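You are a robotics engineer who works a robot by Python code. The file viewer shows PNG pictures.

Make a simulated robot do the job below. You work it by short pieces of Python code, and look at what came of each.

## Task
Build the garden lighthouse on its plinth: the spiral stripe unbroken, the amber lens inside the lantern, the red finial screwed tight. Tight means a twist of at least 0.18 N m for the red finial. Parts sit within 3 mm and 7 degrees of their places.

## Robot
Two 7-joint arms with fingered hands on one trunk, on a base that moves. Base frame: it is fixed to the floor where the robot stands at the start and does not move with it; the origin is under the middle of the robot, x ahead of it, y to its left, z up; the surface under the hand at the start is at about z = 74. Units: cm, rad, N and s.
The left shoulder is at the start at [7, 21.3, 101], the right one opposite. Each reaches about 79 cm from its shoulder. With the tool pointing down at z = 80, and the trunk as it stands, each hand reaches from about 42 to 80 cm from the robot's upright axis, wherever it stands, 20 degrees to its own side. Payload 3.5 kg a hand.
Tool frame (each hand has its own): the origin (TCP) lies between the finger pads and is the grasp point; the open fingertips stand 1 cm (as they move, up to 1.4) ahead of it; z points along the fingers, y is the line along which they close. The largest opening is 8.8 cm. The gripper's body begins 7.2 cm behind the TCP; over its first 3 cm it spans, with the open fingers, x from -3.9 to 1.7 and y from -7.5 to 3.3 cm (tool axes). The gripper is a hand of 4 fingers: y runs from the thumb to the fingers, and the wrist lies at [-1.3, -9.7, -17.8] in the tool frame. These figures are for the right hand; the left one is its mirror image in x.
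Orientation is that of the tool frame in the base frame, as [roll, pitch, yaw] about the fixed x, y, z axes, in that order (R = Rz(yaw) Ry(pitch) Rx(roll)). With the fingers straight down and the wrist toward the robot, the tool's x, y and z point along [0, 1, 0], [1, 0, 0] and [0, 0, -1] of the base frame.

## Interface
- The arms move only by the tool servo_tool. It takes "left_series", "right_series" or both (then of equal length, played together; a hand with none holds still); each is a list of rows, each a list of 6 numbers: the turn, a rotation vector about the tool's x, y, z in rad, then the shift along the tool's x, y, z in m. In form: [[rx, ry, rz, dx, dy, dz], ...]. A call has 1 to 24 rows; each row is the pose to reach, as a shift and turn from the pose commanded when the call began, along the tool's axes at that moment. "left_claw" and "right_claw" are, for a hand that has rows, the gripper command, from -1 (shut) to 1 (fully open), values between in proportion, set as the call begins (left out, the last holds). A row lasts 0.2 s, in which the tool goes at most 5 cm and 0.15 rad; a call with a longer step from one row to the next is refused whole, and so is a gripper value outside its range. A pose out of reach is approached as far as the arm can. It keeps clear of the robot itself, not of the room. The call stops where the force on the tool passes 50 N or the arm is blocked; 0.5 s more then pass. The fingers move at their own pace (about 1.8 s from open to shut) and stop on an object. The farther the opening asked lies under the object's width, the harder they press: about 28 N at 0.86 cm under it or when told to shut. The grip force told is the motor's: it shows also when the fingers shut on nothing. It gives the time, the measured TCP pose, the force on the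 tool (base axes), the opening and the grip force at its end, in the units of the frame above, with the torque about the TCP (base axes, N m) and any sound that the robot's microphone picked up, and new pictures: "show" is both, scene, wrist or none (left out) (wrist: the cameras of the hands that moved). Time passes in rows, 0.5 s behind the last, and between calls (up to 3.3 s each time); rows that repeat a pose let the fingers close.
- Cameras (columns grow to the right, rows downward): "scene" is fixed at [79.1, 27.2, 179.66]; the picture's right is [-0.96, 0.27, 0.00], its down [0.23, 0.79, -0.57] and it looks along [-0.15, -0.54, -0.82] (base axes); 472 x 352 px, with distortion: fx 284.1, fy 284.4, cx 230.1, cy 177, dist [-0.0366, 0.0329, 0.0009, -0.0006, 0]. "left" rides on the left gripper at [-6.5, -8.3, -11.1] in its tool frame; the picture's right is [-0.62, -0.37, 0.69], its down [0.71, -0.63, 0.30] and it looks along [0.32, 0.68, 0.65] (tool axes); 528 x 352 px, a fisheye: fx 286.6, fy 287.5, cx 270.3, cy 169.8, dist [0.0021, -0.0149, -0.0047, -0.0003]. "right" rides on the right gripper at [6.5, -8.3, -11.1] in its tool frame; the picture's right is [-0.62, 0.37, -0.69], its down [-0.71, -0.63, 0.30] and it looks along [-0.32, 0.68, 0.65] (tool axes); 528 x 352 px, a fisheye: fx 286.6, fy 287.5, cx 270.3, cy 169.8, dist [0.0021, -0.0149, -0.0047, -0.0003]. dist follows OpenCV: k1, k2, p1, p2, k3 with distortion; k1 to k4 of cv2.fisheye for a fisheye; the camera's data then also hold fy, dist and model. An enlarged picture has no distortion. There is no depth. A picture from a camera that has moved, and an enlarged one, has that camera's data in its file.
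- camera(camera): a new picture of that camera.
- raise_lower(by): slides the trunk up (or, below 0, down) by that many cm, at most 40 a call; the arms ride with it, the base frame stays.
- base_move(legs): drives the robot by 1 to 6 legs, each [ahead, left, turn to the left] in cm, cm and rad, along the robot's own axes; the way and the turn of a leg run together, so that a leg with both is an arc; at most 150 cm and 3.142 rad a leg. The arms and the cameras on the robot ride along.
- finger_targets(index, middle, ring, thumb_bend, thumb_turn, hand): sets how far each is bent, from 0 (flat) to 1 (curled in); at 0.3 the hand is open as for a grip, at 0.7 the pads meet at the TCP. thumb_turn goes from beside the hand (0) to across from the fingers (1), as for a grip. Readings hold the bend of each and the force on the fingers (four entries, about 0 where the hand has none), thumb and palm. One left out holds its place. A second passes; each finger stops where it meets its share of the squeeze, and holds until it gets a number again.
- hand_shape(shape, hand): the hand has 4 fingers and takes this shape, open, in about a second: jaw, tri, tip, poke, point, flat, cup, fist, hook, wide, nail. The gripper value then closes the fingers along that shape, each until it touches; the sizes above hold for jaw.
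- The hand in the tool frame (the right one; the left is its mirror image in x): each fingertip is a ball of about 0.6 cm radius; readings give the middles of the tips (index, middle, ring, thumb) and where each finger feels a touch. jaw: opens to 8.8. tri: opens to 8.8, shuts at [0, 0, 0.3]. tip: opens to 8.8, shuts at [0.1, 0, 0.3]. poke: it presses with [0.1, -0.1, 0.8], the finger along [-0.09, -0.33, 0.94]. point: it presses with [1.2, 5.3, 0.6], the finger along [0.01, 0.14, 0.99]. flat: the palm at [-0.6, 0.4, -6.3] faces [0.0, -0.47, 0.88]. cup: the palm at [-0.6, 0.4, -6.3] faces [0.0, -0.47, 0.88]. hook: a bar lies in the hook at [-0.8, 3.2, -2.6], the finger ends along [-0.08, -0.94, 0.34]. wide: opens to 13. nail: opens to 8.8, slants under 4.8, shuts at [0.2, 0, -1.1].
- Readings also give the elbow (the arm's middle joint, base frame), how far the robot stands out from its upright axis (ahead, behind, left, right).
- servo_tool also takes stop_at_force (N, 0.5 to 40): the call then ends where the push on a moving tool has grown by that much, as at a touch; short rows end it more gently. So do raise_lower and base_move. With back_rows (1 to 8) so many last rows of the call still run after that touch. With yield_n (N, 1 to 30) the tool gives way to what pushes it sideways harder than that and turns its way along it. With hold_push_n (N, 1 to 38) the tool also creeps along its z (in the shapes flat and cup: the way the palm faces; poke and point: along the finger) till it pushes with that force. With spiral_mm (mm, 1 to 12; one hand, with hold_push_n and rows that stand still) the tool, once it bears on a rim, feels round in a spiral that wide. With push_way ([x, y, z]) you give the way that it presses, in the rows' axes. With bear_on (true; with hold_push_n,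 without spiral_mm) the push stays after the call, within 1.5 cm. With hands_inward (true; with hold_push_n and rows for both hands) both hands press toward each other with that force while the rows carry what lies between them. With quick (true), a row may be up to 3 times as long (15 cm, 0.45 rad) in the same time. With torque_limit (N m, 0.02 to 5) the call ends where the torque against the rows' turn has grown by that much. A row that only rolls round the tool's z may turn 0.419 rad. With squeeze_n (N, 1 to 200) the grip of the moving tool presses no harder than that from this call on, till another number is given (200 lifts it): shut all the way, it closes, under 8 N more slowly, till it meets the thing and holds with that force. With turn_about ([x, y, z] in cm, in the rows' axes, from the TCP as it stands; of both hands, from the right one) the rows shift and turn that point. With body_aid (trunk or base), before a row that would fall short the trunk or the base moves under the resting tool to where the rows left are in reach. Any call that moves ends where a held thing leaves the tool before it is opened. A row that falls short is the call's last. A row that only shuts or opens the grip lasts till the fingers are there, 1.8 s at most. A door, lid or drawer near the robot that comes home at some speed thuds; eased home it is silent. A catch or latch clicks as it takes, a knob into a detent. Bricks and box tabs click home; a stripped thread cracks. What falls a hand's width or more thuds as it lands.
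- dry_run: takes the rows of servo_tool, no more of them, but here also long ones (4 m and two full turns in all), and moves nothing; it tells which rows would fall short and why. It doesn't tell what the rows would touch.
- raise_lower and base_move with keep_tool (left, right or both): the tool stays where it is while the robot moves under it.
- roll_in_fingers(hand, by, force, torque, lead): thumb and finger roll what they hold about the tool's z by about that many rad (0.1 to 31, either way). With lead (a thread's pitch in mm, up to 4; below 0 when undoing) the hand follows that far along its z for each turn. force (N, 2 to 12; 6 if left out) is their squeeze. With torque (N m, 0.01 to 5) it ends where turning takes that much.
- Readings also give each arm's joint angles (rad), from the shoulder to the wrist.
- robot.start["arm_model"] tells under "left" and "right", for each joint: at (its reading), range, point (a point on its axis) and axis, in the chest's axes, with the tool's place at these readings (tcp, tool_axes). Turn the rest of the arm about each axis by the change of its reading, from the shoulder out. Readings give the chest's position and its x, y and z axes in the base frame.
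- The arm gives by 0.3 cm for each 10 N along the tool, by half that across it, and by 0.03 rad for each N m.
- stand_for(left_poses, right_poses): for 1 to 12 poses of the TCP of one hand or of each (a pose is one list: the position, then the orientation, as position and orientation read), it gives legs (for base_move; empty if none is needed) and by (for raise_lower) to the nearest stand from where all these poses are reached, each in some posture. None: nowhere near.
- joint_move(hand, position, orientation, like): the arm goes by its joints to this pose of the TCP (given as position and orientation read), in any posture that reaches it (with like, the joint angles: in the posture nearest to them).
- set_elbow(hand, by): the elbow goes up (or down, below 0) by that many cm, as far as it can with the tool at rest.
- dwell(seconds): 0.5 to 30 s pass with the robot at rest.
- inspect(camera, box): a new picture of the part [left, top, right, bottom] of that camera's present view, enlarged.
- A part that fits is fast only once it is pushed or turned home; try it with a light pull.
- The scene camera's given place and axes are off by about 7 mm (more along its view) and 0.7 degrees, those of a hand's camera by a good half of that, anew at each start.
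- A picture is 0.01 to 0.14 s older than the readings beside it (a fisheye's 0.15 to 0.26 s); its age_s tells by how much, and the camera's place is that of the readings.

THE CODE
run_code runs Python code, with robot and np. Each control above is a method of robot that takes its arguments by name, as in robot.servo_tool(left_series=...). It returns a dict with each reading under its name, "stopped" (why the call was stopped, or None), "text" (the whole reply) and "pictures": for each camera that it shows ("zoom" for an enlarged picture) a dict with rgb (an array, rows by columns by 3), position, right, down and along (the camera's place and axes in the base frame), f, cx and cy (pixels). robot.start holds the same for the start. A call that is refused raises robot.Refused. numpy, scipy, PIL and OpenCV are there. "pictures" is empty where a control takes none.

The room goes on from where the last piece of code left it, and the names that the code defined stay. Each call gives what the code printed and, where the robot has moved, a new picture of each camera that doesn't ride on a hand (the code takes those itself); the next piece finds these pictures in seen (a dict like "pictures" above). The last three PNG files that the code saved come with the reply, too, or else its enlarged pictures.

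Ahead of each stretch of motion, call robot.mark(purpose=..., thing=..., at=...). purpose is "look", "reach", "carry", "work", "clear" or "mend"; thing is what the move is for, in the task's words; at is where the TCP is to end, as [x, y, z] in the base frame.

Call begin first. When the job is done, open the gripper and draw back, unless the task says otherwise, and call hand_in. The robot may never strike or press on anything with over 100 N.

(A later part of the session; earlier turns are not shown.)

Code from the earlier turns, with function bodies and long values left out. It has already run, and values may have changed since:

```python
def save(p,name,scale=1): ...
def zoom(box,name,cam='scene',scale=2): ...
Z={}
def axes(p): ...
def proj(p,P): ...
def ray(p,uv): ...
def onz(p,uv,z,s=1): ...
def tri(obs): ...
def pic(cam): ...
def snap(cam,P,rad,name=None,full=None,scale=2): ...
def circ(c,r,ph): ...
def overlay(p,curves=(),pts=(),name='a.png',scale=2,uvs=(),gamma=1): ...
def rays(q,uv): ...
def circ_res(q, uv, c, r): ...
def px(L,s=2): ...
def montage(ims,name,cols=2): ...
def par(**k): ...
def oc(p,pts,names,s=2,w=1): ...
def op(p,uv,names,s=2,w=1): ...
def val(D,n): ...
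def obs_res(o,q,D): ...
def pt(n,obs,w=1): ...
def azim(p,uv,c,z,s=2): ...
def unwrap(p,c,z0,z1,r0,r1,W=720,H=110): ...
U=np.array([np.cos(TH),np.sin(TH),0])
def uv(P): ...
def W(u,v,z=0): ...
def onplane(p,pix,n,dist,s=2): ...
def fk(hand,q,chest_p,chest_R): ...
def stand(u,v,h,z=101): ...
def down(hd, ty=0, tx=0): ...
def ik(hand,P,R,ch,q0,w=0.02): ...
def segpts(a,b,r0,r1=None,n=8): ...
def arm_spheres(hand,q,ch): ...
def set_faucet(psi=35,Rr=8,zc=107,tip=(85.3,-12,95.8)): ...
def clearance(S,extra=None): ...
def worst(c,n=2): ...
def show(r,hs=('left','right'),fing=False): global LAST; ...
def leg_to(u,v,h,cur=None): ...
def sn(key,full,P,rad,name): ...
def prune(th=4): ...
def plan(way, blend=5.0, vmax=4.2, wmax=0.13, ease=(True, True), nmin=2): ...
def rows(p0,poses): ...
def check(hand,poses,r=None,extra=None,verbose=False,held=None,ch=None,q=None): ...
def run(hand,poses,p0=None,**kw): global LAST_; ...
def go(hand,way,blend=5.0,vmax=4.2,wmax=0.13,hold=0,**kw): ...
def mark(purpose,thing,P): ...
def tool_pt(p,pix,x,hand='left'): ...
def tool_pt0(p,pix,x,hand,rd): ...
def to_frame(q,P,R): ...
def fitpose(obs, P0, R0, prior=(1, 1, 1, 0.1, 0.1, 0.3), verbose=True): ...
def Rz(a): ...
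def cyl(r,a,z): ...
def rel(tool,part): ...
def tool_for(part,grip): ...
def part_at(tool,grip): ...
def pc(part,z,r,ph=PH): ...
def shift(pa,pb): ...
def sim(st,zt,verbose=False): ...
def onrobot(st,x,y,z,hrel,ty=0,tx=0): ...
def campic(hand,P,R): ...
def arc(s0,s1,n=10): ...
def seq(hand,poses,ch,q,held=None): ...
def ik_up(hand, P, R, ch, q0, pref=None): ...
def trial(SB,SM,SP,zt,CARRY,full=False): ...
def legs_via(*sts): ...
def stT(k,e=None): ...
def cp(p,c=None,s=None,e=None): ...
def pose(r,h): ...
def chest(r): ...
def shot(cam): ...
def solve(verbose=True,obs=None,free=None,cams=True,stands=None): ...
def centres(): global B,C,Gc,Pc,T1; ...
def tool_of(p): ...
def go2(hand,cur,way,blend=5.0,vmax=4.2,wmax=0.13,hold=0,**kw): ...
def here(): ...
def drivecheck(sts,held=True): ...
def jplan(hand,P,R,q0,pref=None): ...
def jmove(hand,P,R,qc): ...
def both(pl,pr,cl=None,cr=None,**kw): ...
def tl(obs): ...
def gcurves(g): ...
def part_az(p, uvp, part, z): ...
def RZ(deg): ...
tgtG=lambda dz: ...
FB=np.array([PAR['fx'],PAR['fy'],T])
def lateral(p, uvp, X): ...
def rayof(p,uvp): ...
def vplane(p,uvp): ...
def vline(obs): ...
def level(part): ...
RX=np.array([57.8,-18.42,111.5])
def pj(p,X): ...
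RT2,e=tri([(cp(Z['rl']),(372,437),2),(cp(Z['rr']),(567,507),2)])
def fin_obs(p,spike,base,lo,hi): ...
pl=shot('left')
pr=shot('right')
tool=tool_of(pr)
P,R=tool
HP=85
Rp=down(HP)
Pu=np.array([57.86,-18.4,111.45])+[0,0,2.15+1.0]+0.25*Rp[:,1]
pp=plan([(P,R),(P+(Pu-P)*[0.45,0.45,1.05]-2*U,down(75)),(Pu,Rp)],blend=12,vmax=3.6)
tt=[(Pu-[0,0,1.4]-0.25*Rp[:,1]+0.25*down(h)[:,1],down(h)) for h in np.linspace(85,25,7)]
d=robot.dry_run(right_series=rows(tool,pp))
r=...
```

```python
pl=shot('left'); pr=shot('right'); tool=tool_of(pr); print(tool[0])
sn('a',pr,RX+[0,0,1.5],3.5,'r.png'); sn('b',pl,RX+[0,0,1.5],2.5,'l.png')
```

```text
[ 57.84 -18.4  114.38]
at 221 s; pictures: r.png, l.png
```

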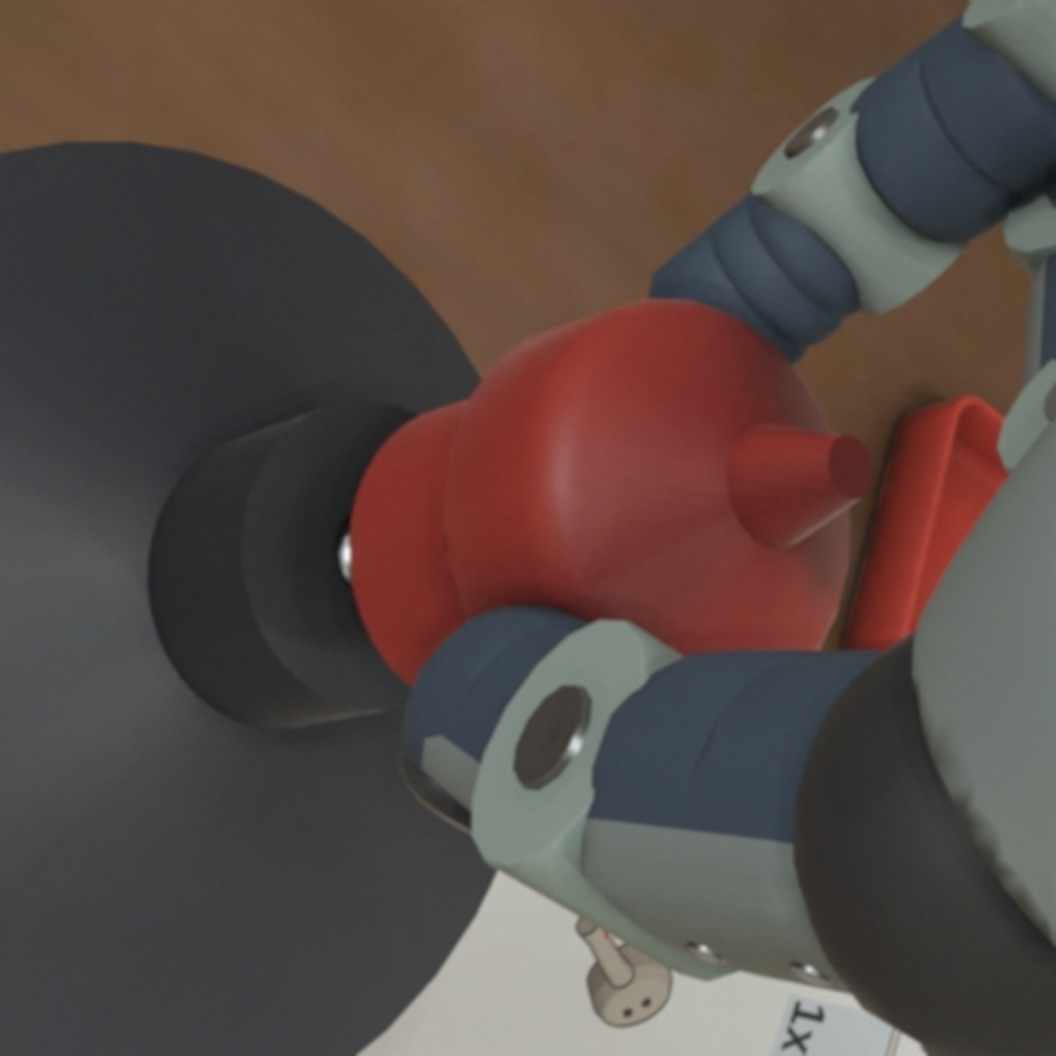

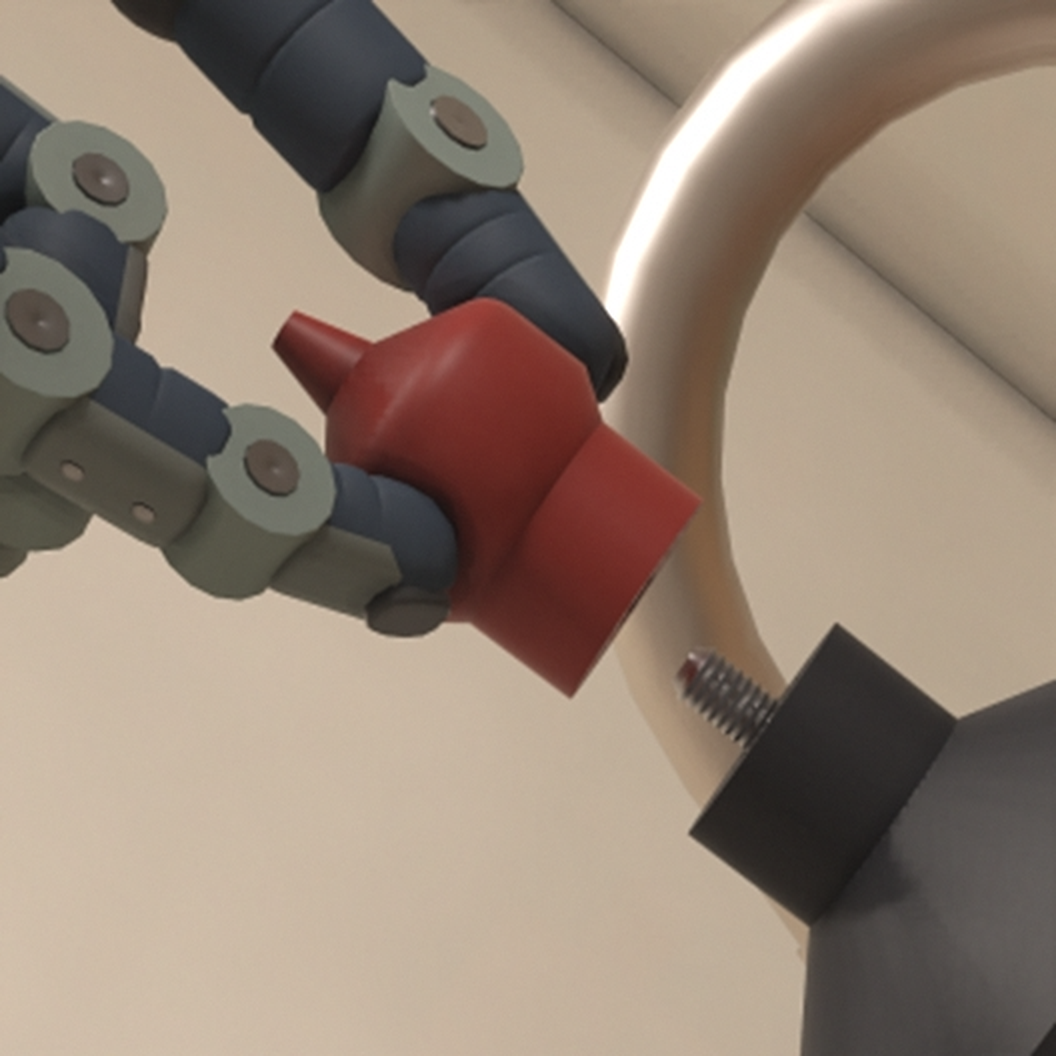

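```python
o=fin_obs(Z['a'],(850,466),[(351,545),(370,468),(420,418),(365,620),(410,682)],[(446,500),(470,402),(520,345),(462,600)],[(660,298),(740,320),(810,395),(849,540),(830,630)])
kf=fitpose(o,tool[0]-[0,0,2.15],np.eye(3),prior=(1,1,1,0.1,0.1,0.003))
ko=[('c',Z['a'],[(243,550),(258,470),(300,418),(360,400),(405,408),(258,625),(300,685),(355,710)],(0,1.19)),
    ('c',Z['a'],[(148,570),(165,495),(215,446),(165,645),(215,708),(280,729)],(-1.38,1.19))]
kk=fitpose(ko,RX-[0,0,1.0],np.eye(3),prior=(1,1,1,0.005,0.005,0.003))
base=vline([(Z['a'],pj(Z['a'],kf[0])),(Z['b'],(635,598))])[0]
spike=vline([(Z['a'],(850,466)),(Z['b'],(284,329))])[0]
knob=vline([(Z['a'],pj(Z['a'],kk[0])),(Z['b'],(763,728.5))])[0]
rod=vline([(Z['a'],(352,553)),(Z['b'],(683,666))])[0]
print('base',base,'spike',spike,'knob',knob,'rod',rod)
print(tri([(cp(Z['a']),pj(Z['a'],kf[0]),2),(cp(Z['b']),(635,598),2)]))
overlay(Z['a'],[pc(kf,0,1.1),pc(kf,1.45,1.4),pc(kf,2.3,1.38),pc(kk,0,1.19),pc(kk,0,0.38),pc(kk,-1.38,1.19)],name='r.png',scale=2,gamma=0.7)
sn('b2',pl,RX+[0,0,0.5],0.8,'l.png')
```

```text
fit [ 58.71  15.19 112.38] axis [0.01 0.   1.  ] az 32.6 sd [0.05 0.03 0.06 0.01 0.01 0.  ] rms [0.3, 0.5, 0.3, 0.4]
fit [ 58.75  15.57 110.73] axis [ 0. -0.  1.] az 32.5 sd [0.08 0.03 0.14 0.   0.   0.  ] rms [0.5, 0.6]
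base [ 57.66 -18.79] spike [ 57.71 -18.79] knob [ 57.86 -18.5 ] rod [ 57.86 -18.46]
(array([ 57.74, -18.75, 112.1 ]), [0.1, 0.1])
at 221 s; pictures: r.png, l.png
```

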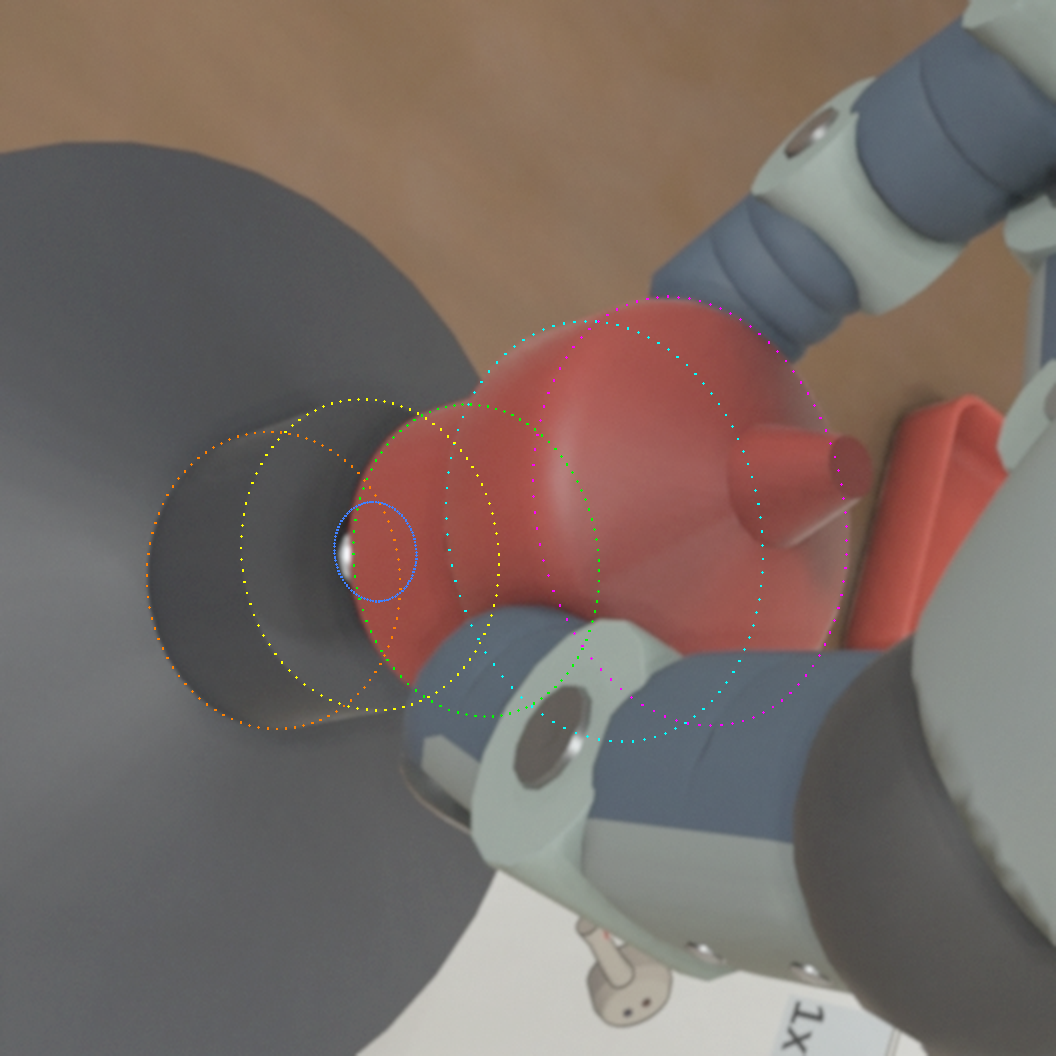

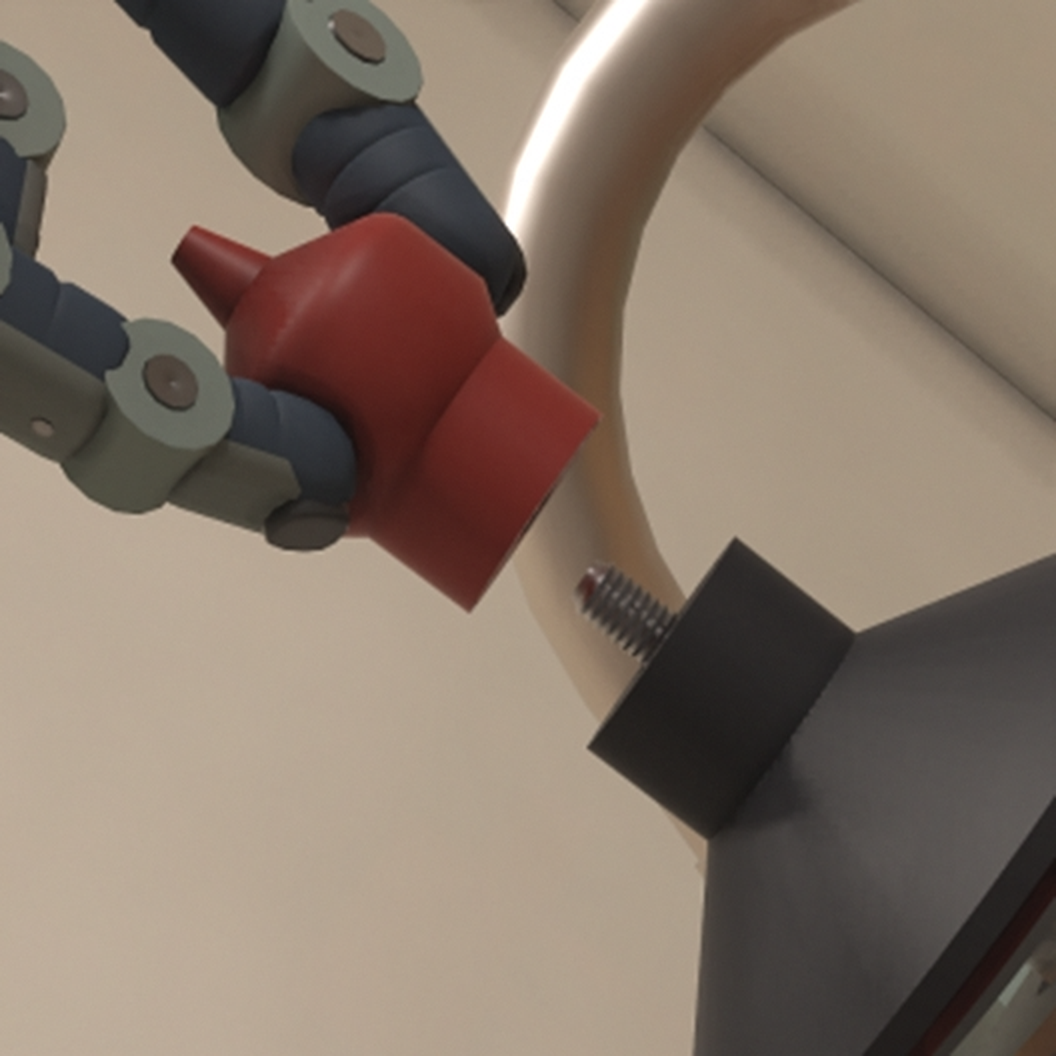

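```python
gripK=rel(tool,kf)
P,R=tool
a=P+[0.20,0.32,-0.42]
r=run('right',[(P+(a-P)*f,R) for f in (0.4,0.8,1,1)],p0=tool); show(r,('right',),True)
```

```text
t 222.1 stopped: None base [ 9.59 15.83] -0.3 chest z 116.81 {}
  right uv [ 58.61  16.06 113.98] hd 84.8 z [-0. -0. -1.] F [-0.8, -0.2, 0.4] M [0.01, -0.01, 0.02] w 2.31 grip 8.0 q [2.592, -0.049, 0.166, 1.454, -0.843, -0.757, -0.613] elb [ 34.34  -3.82 140.39]
   tips [[-0.01, 1.51, 0.28], [-0.69, -0.2, -4.97], [-2.16, -0.36, -5.53], [-0.02, -2.0, 0.18]] bend [0.62, 1.0, 1.0, 0.57, 1.0] ff [6.6, 0.0, 0.0, 0.1, 6.5, 0.1] {'right_touch': [[0.03, 1.1, 0.35], None, None, [-0.13, -1.59, 0.27]]}
t 222.1 stopped: None base [ 9.59 15.83] -0.3 chest z 116.81 {}
  right uv [ 58.61  16.06 113.98] hd 84.8 z [-0. -0. -1.] F [-0.8, -0.2, 0.4] M [0.01, -0.01, 0.02] w 2.31 grip 8.0 q [2.592, -0.049, 0.166, 1.454, -0.843, -0.757, -0.613] elb [ 34.34  -3.82 140.39]
   tips [[-0.01, 1.51, 0.28], [-0.69, -0.2, -4.97], [-2.16, -0.36, -5.53], [-0.02, -2.0, 0.18]] bend [0.62, 1.0, 1.0, 0.57, 1.0] ff [6.6, 0.0, 0.0, 0.1, 6.5, 0.1] {'right_touch': [[0.03, 1.1, 0.35], None, None, [-0.13, -1.59, 0.27]]}
at 222 s; pictures: scene
```

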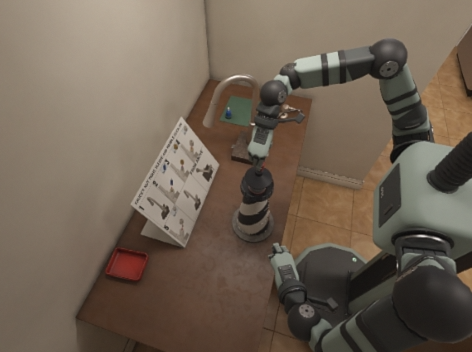

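```python
pl=shot('left'); pr=shot('right'); tool=tool_of(pr); print(tool[0]); kh=part_at(tool,gripK)
sn('a',pr,RX+[0,0,1.0],3.5,'r.png'); sn('b',pl,RX+[0,0,0.5],0.8,'l.png')
overlay(Z['a'],[pc(kh,0,1.1),pc(kh,1.45,1.4),pc(kh,2.3,1.38),pc(kk,0,1.19),pc(kk,0,0.38),pc(kk,-1.38,1.19)],name='r.png',scale=2,gamma=0.7)
```

```text
[ 58.12 -17.9  114.1 ]
at 222 s; pictures: l.png, r.png
```

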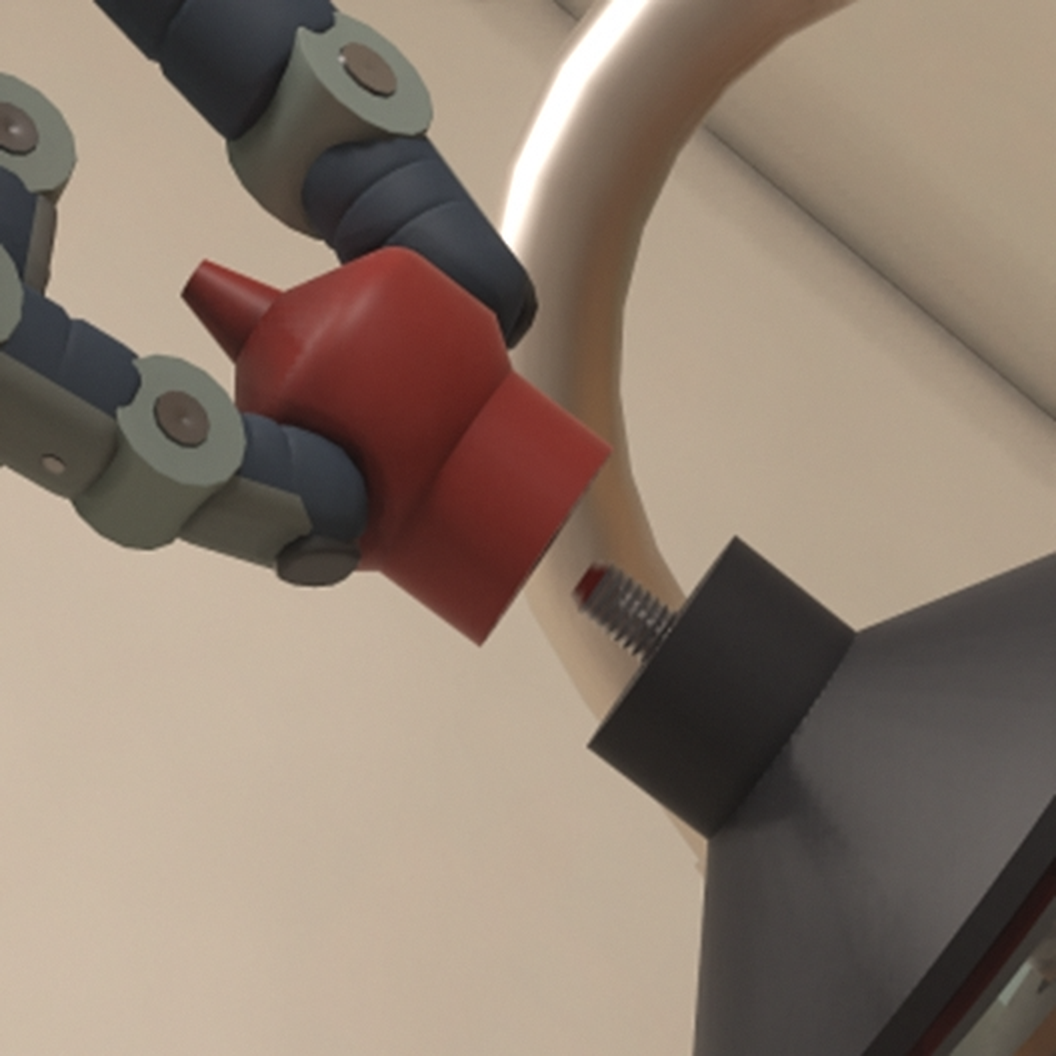

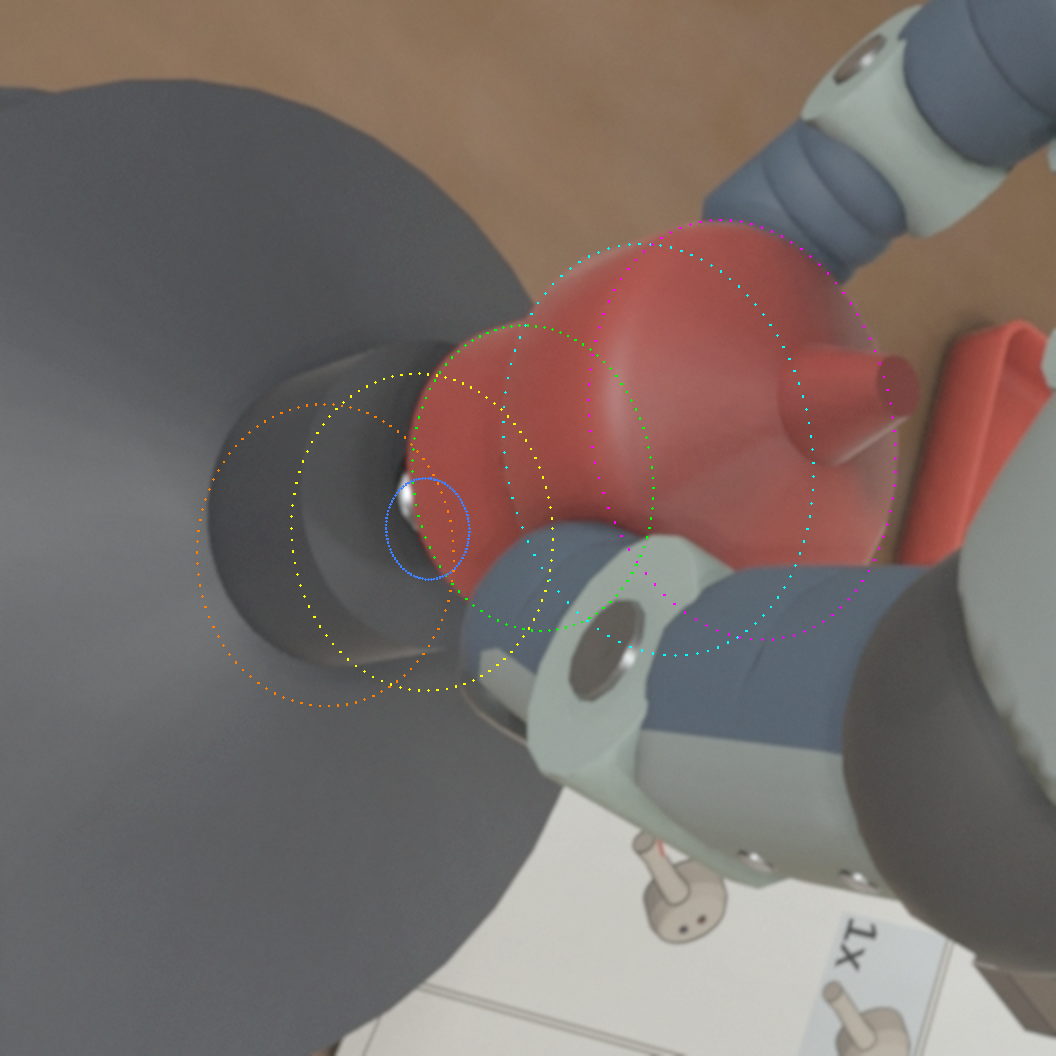

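```python
ko=[('c',Z['a'],[(301,490),(315,412),(355,360),(415,341),(455,344),(318,565),(360,622),(415,647)],(0,1.19)),
    ('c',Z['a'],[(207,515),(224,440),(275,386),(225,588),(275,645),(340,667)],(-1.38,1.19))]
kk2=fitpose(ko,kk[0],np.eye(3),prior=(1,1,1,0.005,0.005,0.003))
base=vline([(Z['a'],pj(Z['a'],kh[0])),(Z['b'],(546,548))])[0]
spike=vline([(Z['a'],(898,385)),(Z['b'],(193,277))])[0]
knob=vline([(Z['a'],pj(Z['a'],kk2[0])),(Z['b'],(662,641))])[0]
rod=vline([(Z['a'],(410,493)),(Z['b'],(581,581))])[0]
print('base',base,'spike',spike,'knob',knob,'rod',rod)
```

```text
fit [ 58.72  15.93 110.58] axis [-0. -0.  1.] az 32.5 sd [0.08 0.02 0.14 0.   0.   0.  ] rms [0.4, 0.4]
base [ 57.83 -18.31] spike [ 57.87 -18.32] knob [ 57.83 -18.22] rod [ 57.86 -18.2 ]
at 222 s; pictures: none, as the robot has not moved
```

```python
P,R=tool
dxy=np.array([0.03,0.12,0])
zs=[0.04,0.15,0.3,0.42,0.54,0.66,0.78,0.9,1.02,1.14]
pp=[(P+dxy*min(1,(i+1)/1.5)-[0,0,z],R) for i,z in enumerate(zs)]
mark('carry','red finial',P+dxy-[0,0,0.7])
r=run('right',pp+[pp[-1]]*2,p0=tool,stop_at_force=3); show(r,('right',),True)
```

```text
t 224.2 stopped: stopped in row 8 (right hand): the force on the tool changed by as much as was asked; the commanded pose now lies on the row's line, as far along as the tool got base [ 9.59 15.83] -0.3 chest z 116.81 {}
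  right uv [ 58.64  16.29 113.58] hd 84.8 z [-0. -0. -1.] F [0.3, 1.1, 1.1] M [-0.03, 0.02, 0.02] w 2.19 grip 8.3 q [2.583, -0.056, 0.166, 1.454, -0.84, -0.747, -0.616] elb [ 34.24  -3.45 140.29]
   tips [[-0.01, 1.51, 0.28], [-0.69, -0.2, -4.97], [-2.16, -0.36, -5.53], [0.14, -2.01, 0.24]] bend [0.61, 1.0, 1.0, 0.58, 1.0] ff [7.2, 0.0, 0.1, 0.0, 7.2, 0.1] {'right_touch': [[-0.04, 1.02, 0.36], None, None, [0.0, -1.57, 0.3]]}
t 224.2 stopped: stopped in row 8 (right hand): the force on the tool changed by as much as was asked; the commanded pose now lies on the row's line, as far along as the tool got base [ 9.59 15.83] -0.3 chest z 116.81 {}
  right uv [ 58.64  16.29 113.58] hd 84.8 z [-0. -0. -1.] F [0.3, 1.1, 1.1] M [-0.03, 0.02, 0.02] w 2.19 grip 8.3 q [2.583, -0.056, 0.166, 1.454, -0.84, -0.747, -0.616] elb [ 34.24  -3.45 140.29]
   tips [[-0.01, 1.51, 0.28], [-0.69, -0.2, -4.97], [-2.16, -0.36, -5.53], [0.14, -2.01, 0.24]] bend [0.61, 1.0, 1.0, 0.58, 1.0] ff [7.2, 0.0, 0.1, 0.0, 7.2, 0.1] {'right_touch': [[-0.04, 1.02, 0.36], None, None, [0.0, -1.57, 0.3]]}
at 224 s; pictures: scene
```

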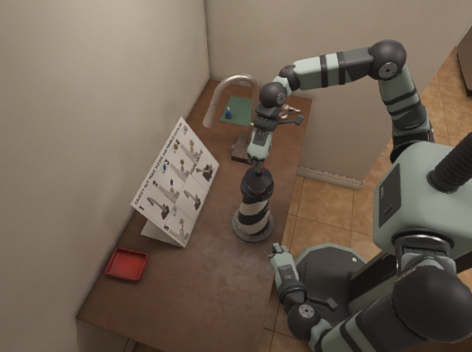

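```python
pl=shot('left'); pr=shot('right'); tool=tool_of(pr); print(tool[0]); kh=part_at(tool,gripK)
sn('a',pr,RX+[0,0,1.0],3.5,'r.png'); sn('b',pl,RX+[0,0,0.5],0.8,'l.png')
overlay(Z['a'],[pc(kh,0,1.1),pc(kh,1.45,1.4),pc(kh,2.3,1.38)],name='r.png',scale=2,gamma=0.7)
```

```text
[ 58.29 -17.73 113.72]
at 224 s; pictures: l.png, r.png
```

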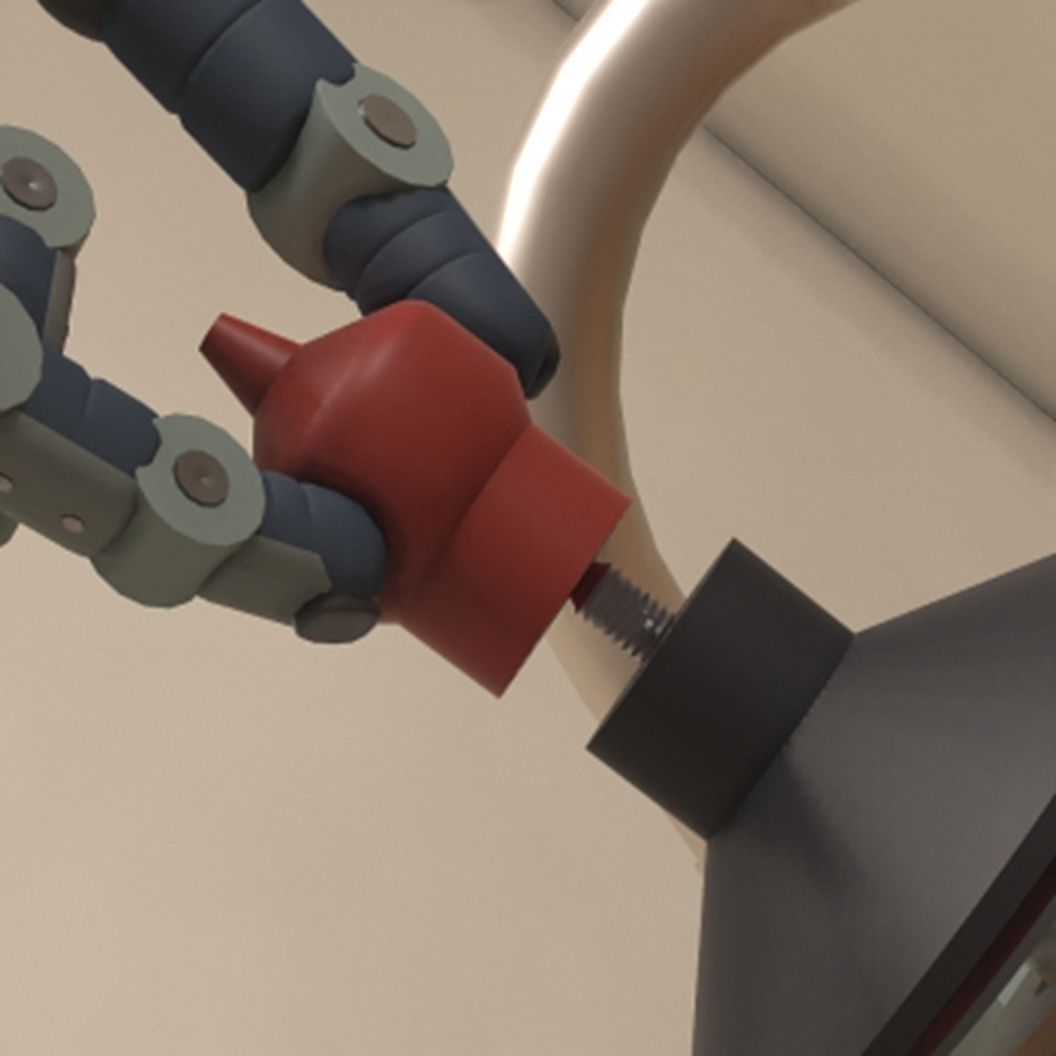

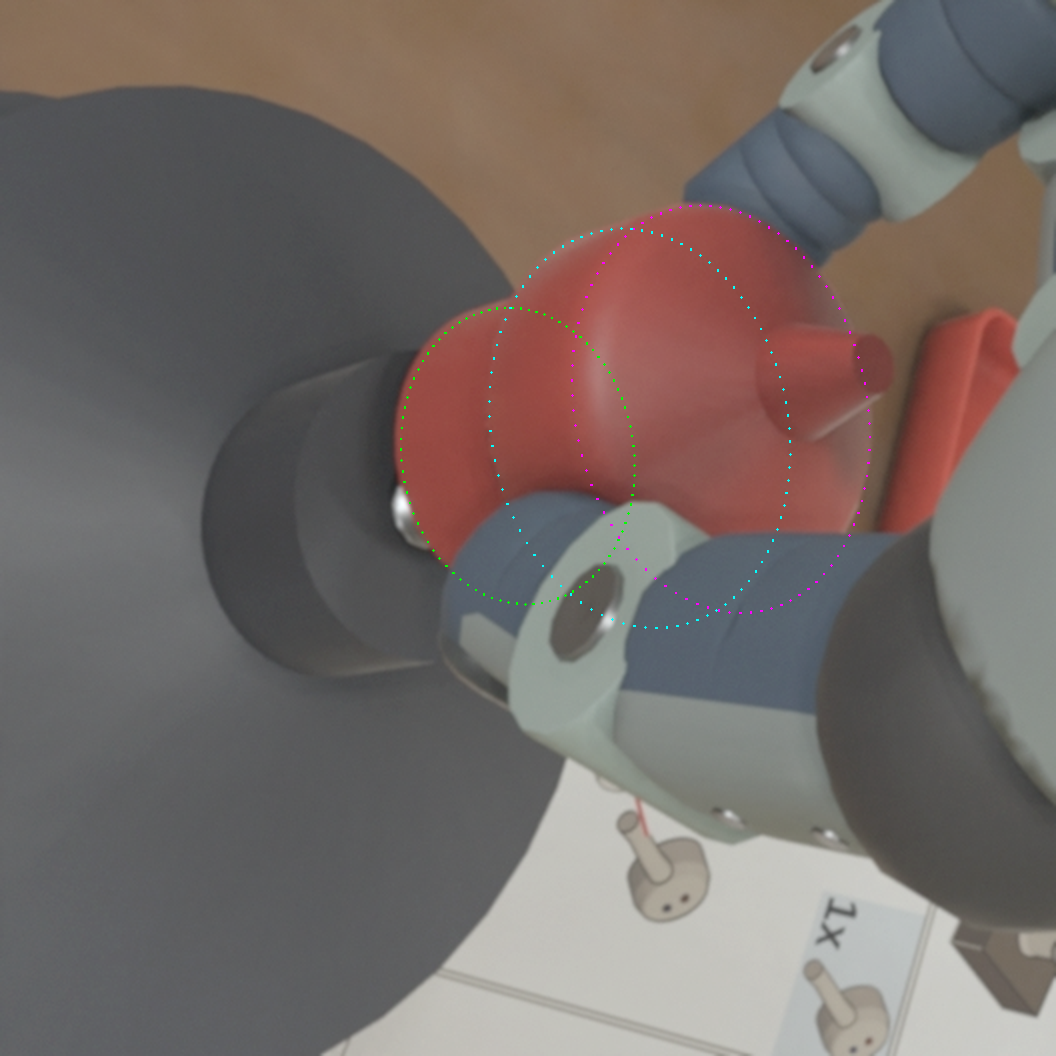

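```python
ko=[('c',Z['a'],[(296,500),(310,425),(350,372),(412,351),(312,575),(355,630),(420,658)],(0,1.19)),
    ('c',Z['a'],[(202,525),(219,450),(270,396),(220,598),(270,655),(335,677)],(-1.38,1.19))]
kk2=fitpose(ko,kk[0],np.eye(3),prior=(1,1,1,0.005,0.005,0.003))
o=fin_obs(Z['a'],(873,364),[(395,440),(413,365),(460,315),(410,515),(450,567)],[(520,292),(560,252)],[(700,203),(770,222),(835,290),(872,430),(852,520)])
kf2=fitpose(o,kh[0],kh[1],prior=(0.1,0.1,0.1,0.05,0.05,0.003))
base=vline([(Z['a'],pj(Z['a'],kf2[0])),(Z['b'],(564.5,597.5))])[0]
spike=vline([(Z['a'],(873,364)),(Z['b'],(211,330))])[0]
knob=vline([(Z['a'],pj(Z['a'],kk2[0])),(Z['b'],(660.5,643))])[0]
rod=vline([(Z['a'],pj(Z['a'],kk2[0])),(Z['b'],(579,582))])[0]
rodb=vline([(Z['a'],(408,512)),(Z['b'],(579,582))])[0]
print('base',base,'spike',spike,'knob',knob,'rod',rod,rodb)
```

```text
fit [ 58.78  15.81 110.53] axis [-0.  0.  1.] az 32.6 sd [0.1  0.02 0.17 0.   0.   0.  ] rms [0.3, 0.4]
fit [ 58.65  15.99 111.76] axis [0.03 0.   1.  ] az 32.5 sd [0.04 0.02 0.05 0.01 0.02 0.  ] rms [0.6, 0.7, 1.2, 0.7]
base [ 58.06 -18.08] spike [ 58.13 -18.11] knob [ 57.87 -18.34] rod [ 57.89 -18.33] [ 57.89 -18.39]
at 224 s; pictures: none, as the robot has not moved
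```

```python
gripK=rel(tool,kf2)
P,R=tool
dxy=np.array([-0.16,-0.25,0])
mark('carry','red finial',P+dxy-[0,0,0.3])
pp=[(P+dxy*0.4+[0,0,0.1],R),(P+dxy+[0,0,0.1],R)]
r=run('right',pp+[pp[-1]]*3,p0=tool); show(r,('right',),True)
```

```text
t 225.3 stopped: None base [ 9.59 15.83] -0.3 chest z 116.81 {}
  right uv [ 58.63  16.   113.61] hd 84.8 z [-0. -0. -1.] F [0.7, 0.4, -0.2] M [0.01, 0.01, 0.01] w 2.16 grip 7.4 q [2.587, -0.051, 0.161, 1.459, -0.841, -0.749, -0.62] elb [ 34.48  -3.67 140.3 ]
   tips [[-0.01, 1.51, 0.28], [-0.69, -0.2, -4.97], [-2.16, -0.36, -5.53], [0.14, -2.01, 0.24]] bend [0.61, 1.0, 1.0, 0.58, 1.0] ff [7.0, 0.0, 0.0, 0.0, 7.0, 0.0] {'right_touch': [[0.0, 1.07, 0.42], None, None, [0.01, -1.57, 0.38]]}
t 225.3 stopped: None base [ 9.59 15.83] -0.3 chest z 116.81 {}
  right uv [ 58.63  16.   113.61] hd 84.8 z [-0. -0. -1.] F [0.7, 0.4, -0.2] M [0.01, 0.01, 0.01] w 2.16 grip 7.4 q [2.587, -0.051, 0.161, 1.459, -0.841, -0.749, -0.62] elb [ 34.48  -3.67 140.3 ]
   tips [[-0.01, 1.51, 0.28], [-0.69, -0.2, -4.97], [-2.16, -0.36, -5.53], [0.14, -2.01, 0.24]] bend [0.61, 1.0, 1.0, 0.58, 1.0] ff [7.0, 0.0, 0.0, 0.0, 7.0, 0.0] {'right_touch': [[0.0, 1.07, 0.42], None, None, [0.01, -1.57, 0.38]]}
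at 225 s; pictures: scene
```

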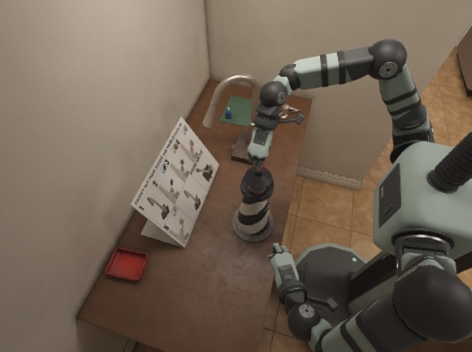

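```python
pl=shot('left'); pr=shot('right'); tool=tool_of(pr); print(tool[0]); kh=part_at(tool,gripK)
sn('a',pr,RX+[0,0,1.0],3.5,'r.png'); sn('b',pl,RX+[0,0,0.5],0.8,'l.png')
overlay(Z['a'],[pc(kh,0,1.1),pc(kh,1.45,1.4),pc(kh,2.3,1.38)],name='r.png',scale=2,gamma=0.7)
```

```text
[ 57.98 -17.91 113.63]
at 225 s; pictures: l.png, r.png
```

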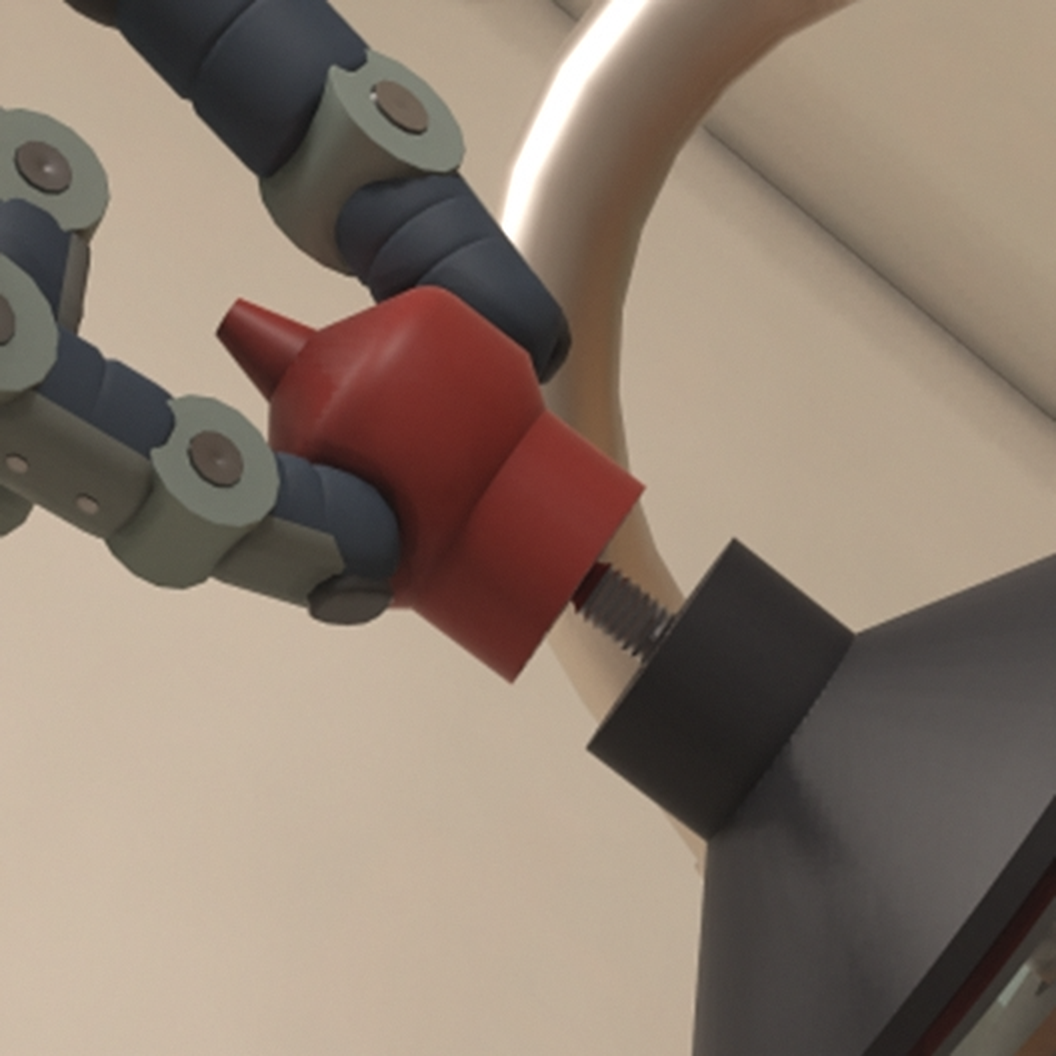

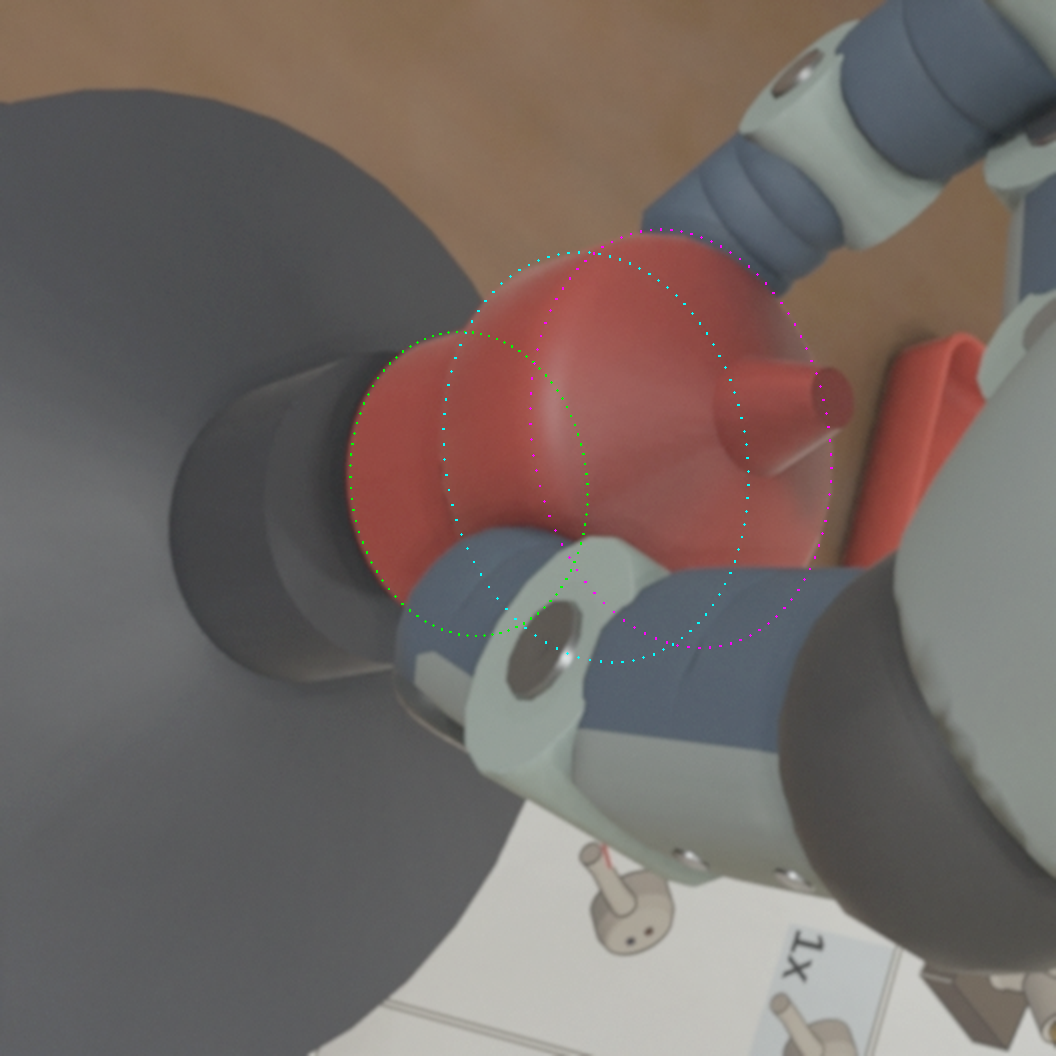

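```python
ko=[('c',Z['a'],[(265,505),(279,428),(320,374),(385,351),(281,580),(324,635),(385,663)],(0,1.19)),
    ('c',Z['a'],[(169,530),(186,453),(238,399),(187,603),(238,660),(305,682)],(-1.38,1.19))]
kk2=fitpose(ko,kk[0],np.eye(3),prior=(1,1,1,0.005,0.005,0.003))
base=vline([(Z['a'],pj(Z['a'],kh[0])+[-2,1]),(Z['b'],(578,586))])[0]
spike=vline([(Z['a'],(832,398)),(Z['b'],(228,315))])[0]
rod=vline([(Z['a'],pj(Z['a'],kk2[0])),(Z['b'],(580,582))])[0]
print('base',base,'spike',spike,'rod',rod)
print(tool[1].T@(kh[0]-tool[0]))
```

```text
fit [ 58.62  15.75 110.5 ] axis [-0. -0.  1.] az 32.5 sd [0.1  0.03 0.17 0.   0.   0.  ] rms [0.2, 0.4]
base [ 57.91 -18.23] spike [ 57.94 -18.29] rod [ 57.87 -18.26]
[-0.02 -0.42  1.96]
at 225 s; pictures: none, as the robot has not moved
```

```python
P,R=tool
dxy=np.array([-0.02,-0.02,0])
zs=[0.1,0.22,0.34,0.46,0.58,0.7,0.82]
pp=[(P+dxy-[0,0,z],R) for z in zs]
mark('carry','red finial',P+dxy-[0,0,0.3])
r=run('right',pp+[pp[-1]]*3,p0=tool,stop_at_force=3.5); show(r,('right',),True); print(r['text'][-400:])
```

```text
t 227.4 stopped: stopped in row 8 (right hand): the force on the tool changed by as much as was asked; the commanded pose now lies on the row's line, as far along as the tool got base [ 9.59 15.83] -0.3 chest z 116.81 {}
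  right uv [ 58.54  15.9  113.11] hd 84.8 z [-0. -0. -1.] F [-0.4, 0.4, 2.1] M [0.0, -0.01, 0.03] w 2.24 grip 8.1 q [2.583, -0.056, 0.154, 1.471, -0.84, -0.733, -0.634] elb [ 34.4   -3.54 140.13]
   tips [[-0.01, 1.51, 0.28], [-0.69, -0.2, -4.97], [-2.16, -0.36, -5.53], [-0.02, -1.97, 0.16]] bend [0.62, 1.0, 1.0, 0.57, 1.0] ff [7.6, 0.0, 0.0, 0.0, 8.3, 0.0] {'right_touch': [[-0.03, 1.08, 0.22], None, None, [-0.1, -1.58, 0.33]]}
t 227.4 stopped: stopped in row 8 (right hand): the force on the tool changed by as much as was asked; the commanded pose now lies on the row's line, as far along as the tool got base [ 9.59 15.83] -0.3 chest z 116.81 {}
  right uv [ 58.54  15.9  113.11] hd 84.8 z [-0. -0. -1.] F [-0.4, 0.4, 2.1] M [0.0, -0.01, 0.03] w 2.24 grip 8.1 q [2.583, -0.056, 0.154, 1.471, -0.84, -0.733, -0.634] elb [ 34.4   -3.54 140.13]
   tips [[-0.01, 1.51, 0.28], [-0.69, -0.2, -4.97], [-2.16, -0.36, -5.53], [-0.02, -1.97, 0.16]] bend [0.62, 1.0, 1.0, 0.57, 1.0] ff [7.6, 0.0, 0.0, 0.0, 8.3, 0.0] {'right_touch': [[-0.03, 1.08, 0.22], None, None, [-0.1, -1.58, 0.33]]}
el left (down, up): [-73.2, 10.8]
robot x, y, heading: [16.6, 8.19, -0.573]
stands out: [54.9, 26.5, 48.2, 26.8]
chest position: [16.77, 8.04, 116.81]
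chest axes: [[0.841, -0.541, -0.0024], [0.541, 0.841, -0.0009], [0.0025, -0.0005, 1.0]]
stopped in row 8 (right hand): the force on the tool changed by as much as was asked; the commanded pose now lies on the row's line, as far along as the tool got
at 227 s; pictures: scene
```

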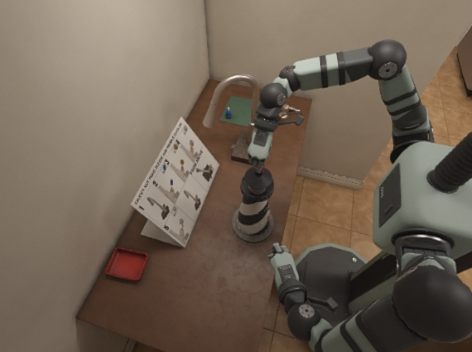

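```python
pl=shot('left'); pr=shot('right'); tool=tool_of(pr); print(tool[0]); kh=part_at(tool,gripK)
sn('a',pr,RX+[0,0,1.0],3.5,'r.png'); sn('b',pl,RX+[0,0,0.5],0.8,'l.png')
overlay(Z['a'],[pc(kh,0,1.1),pc(kh,1.45,1.4),pc(kh,2.3,1.38)],name='r.png',scale=2,gamma=0.7)
```

```text
[ 58.04 -17.99 113.23]
at 227 s; pictures: l.png, r.png
```

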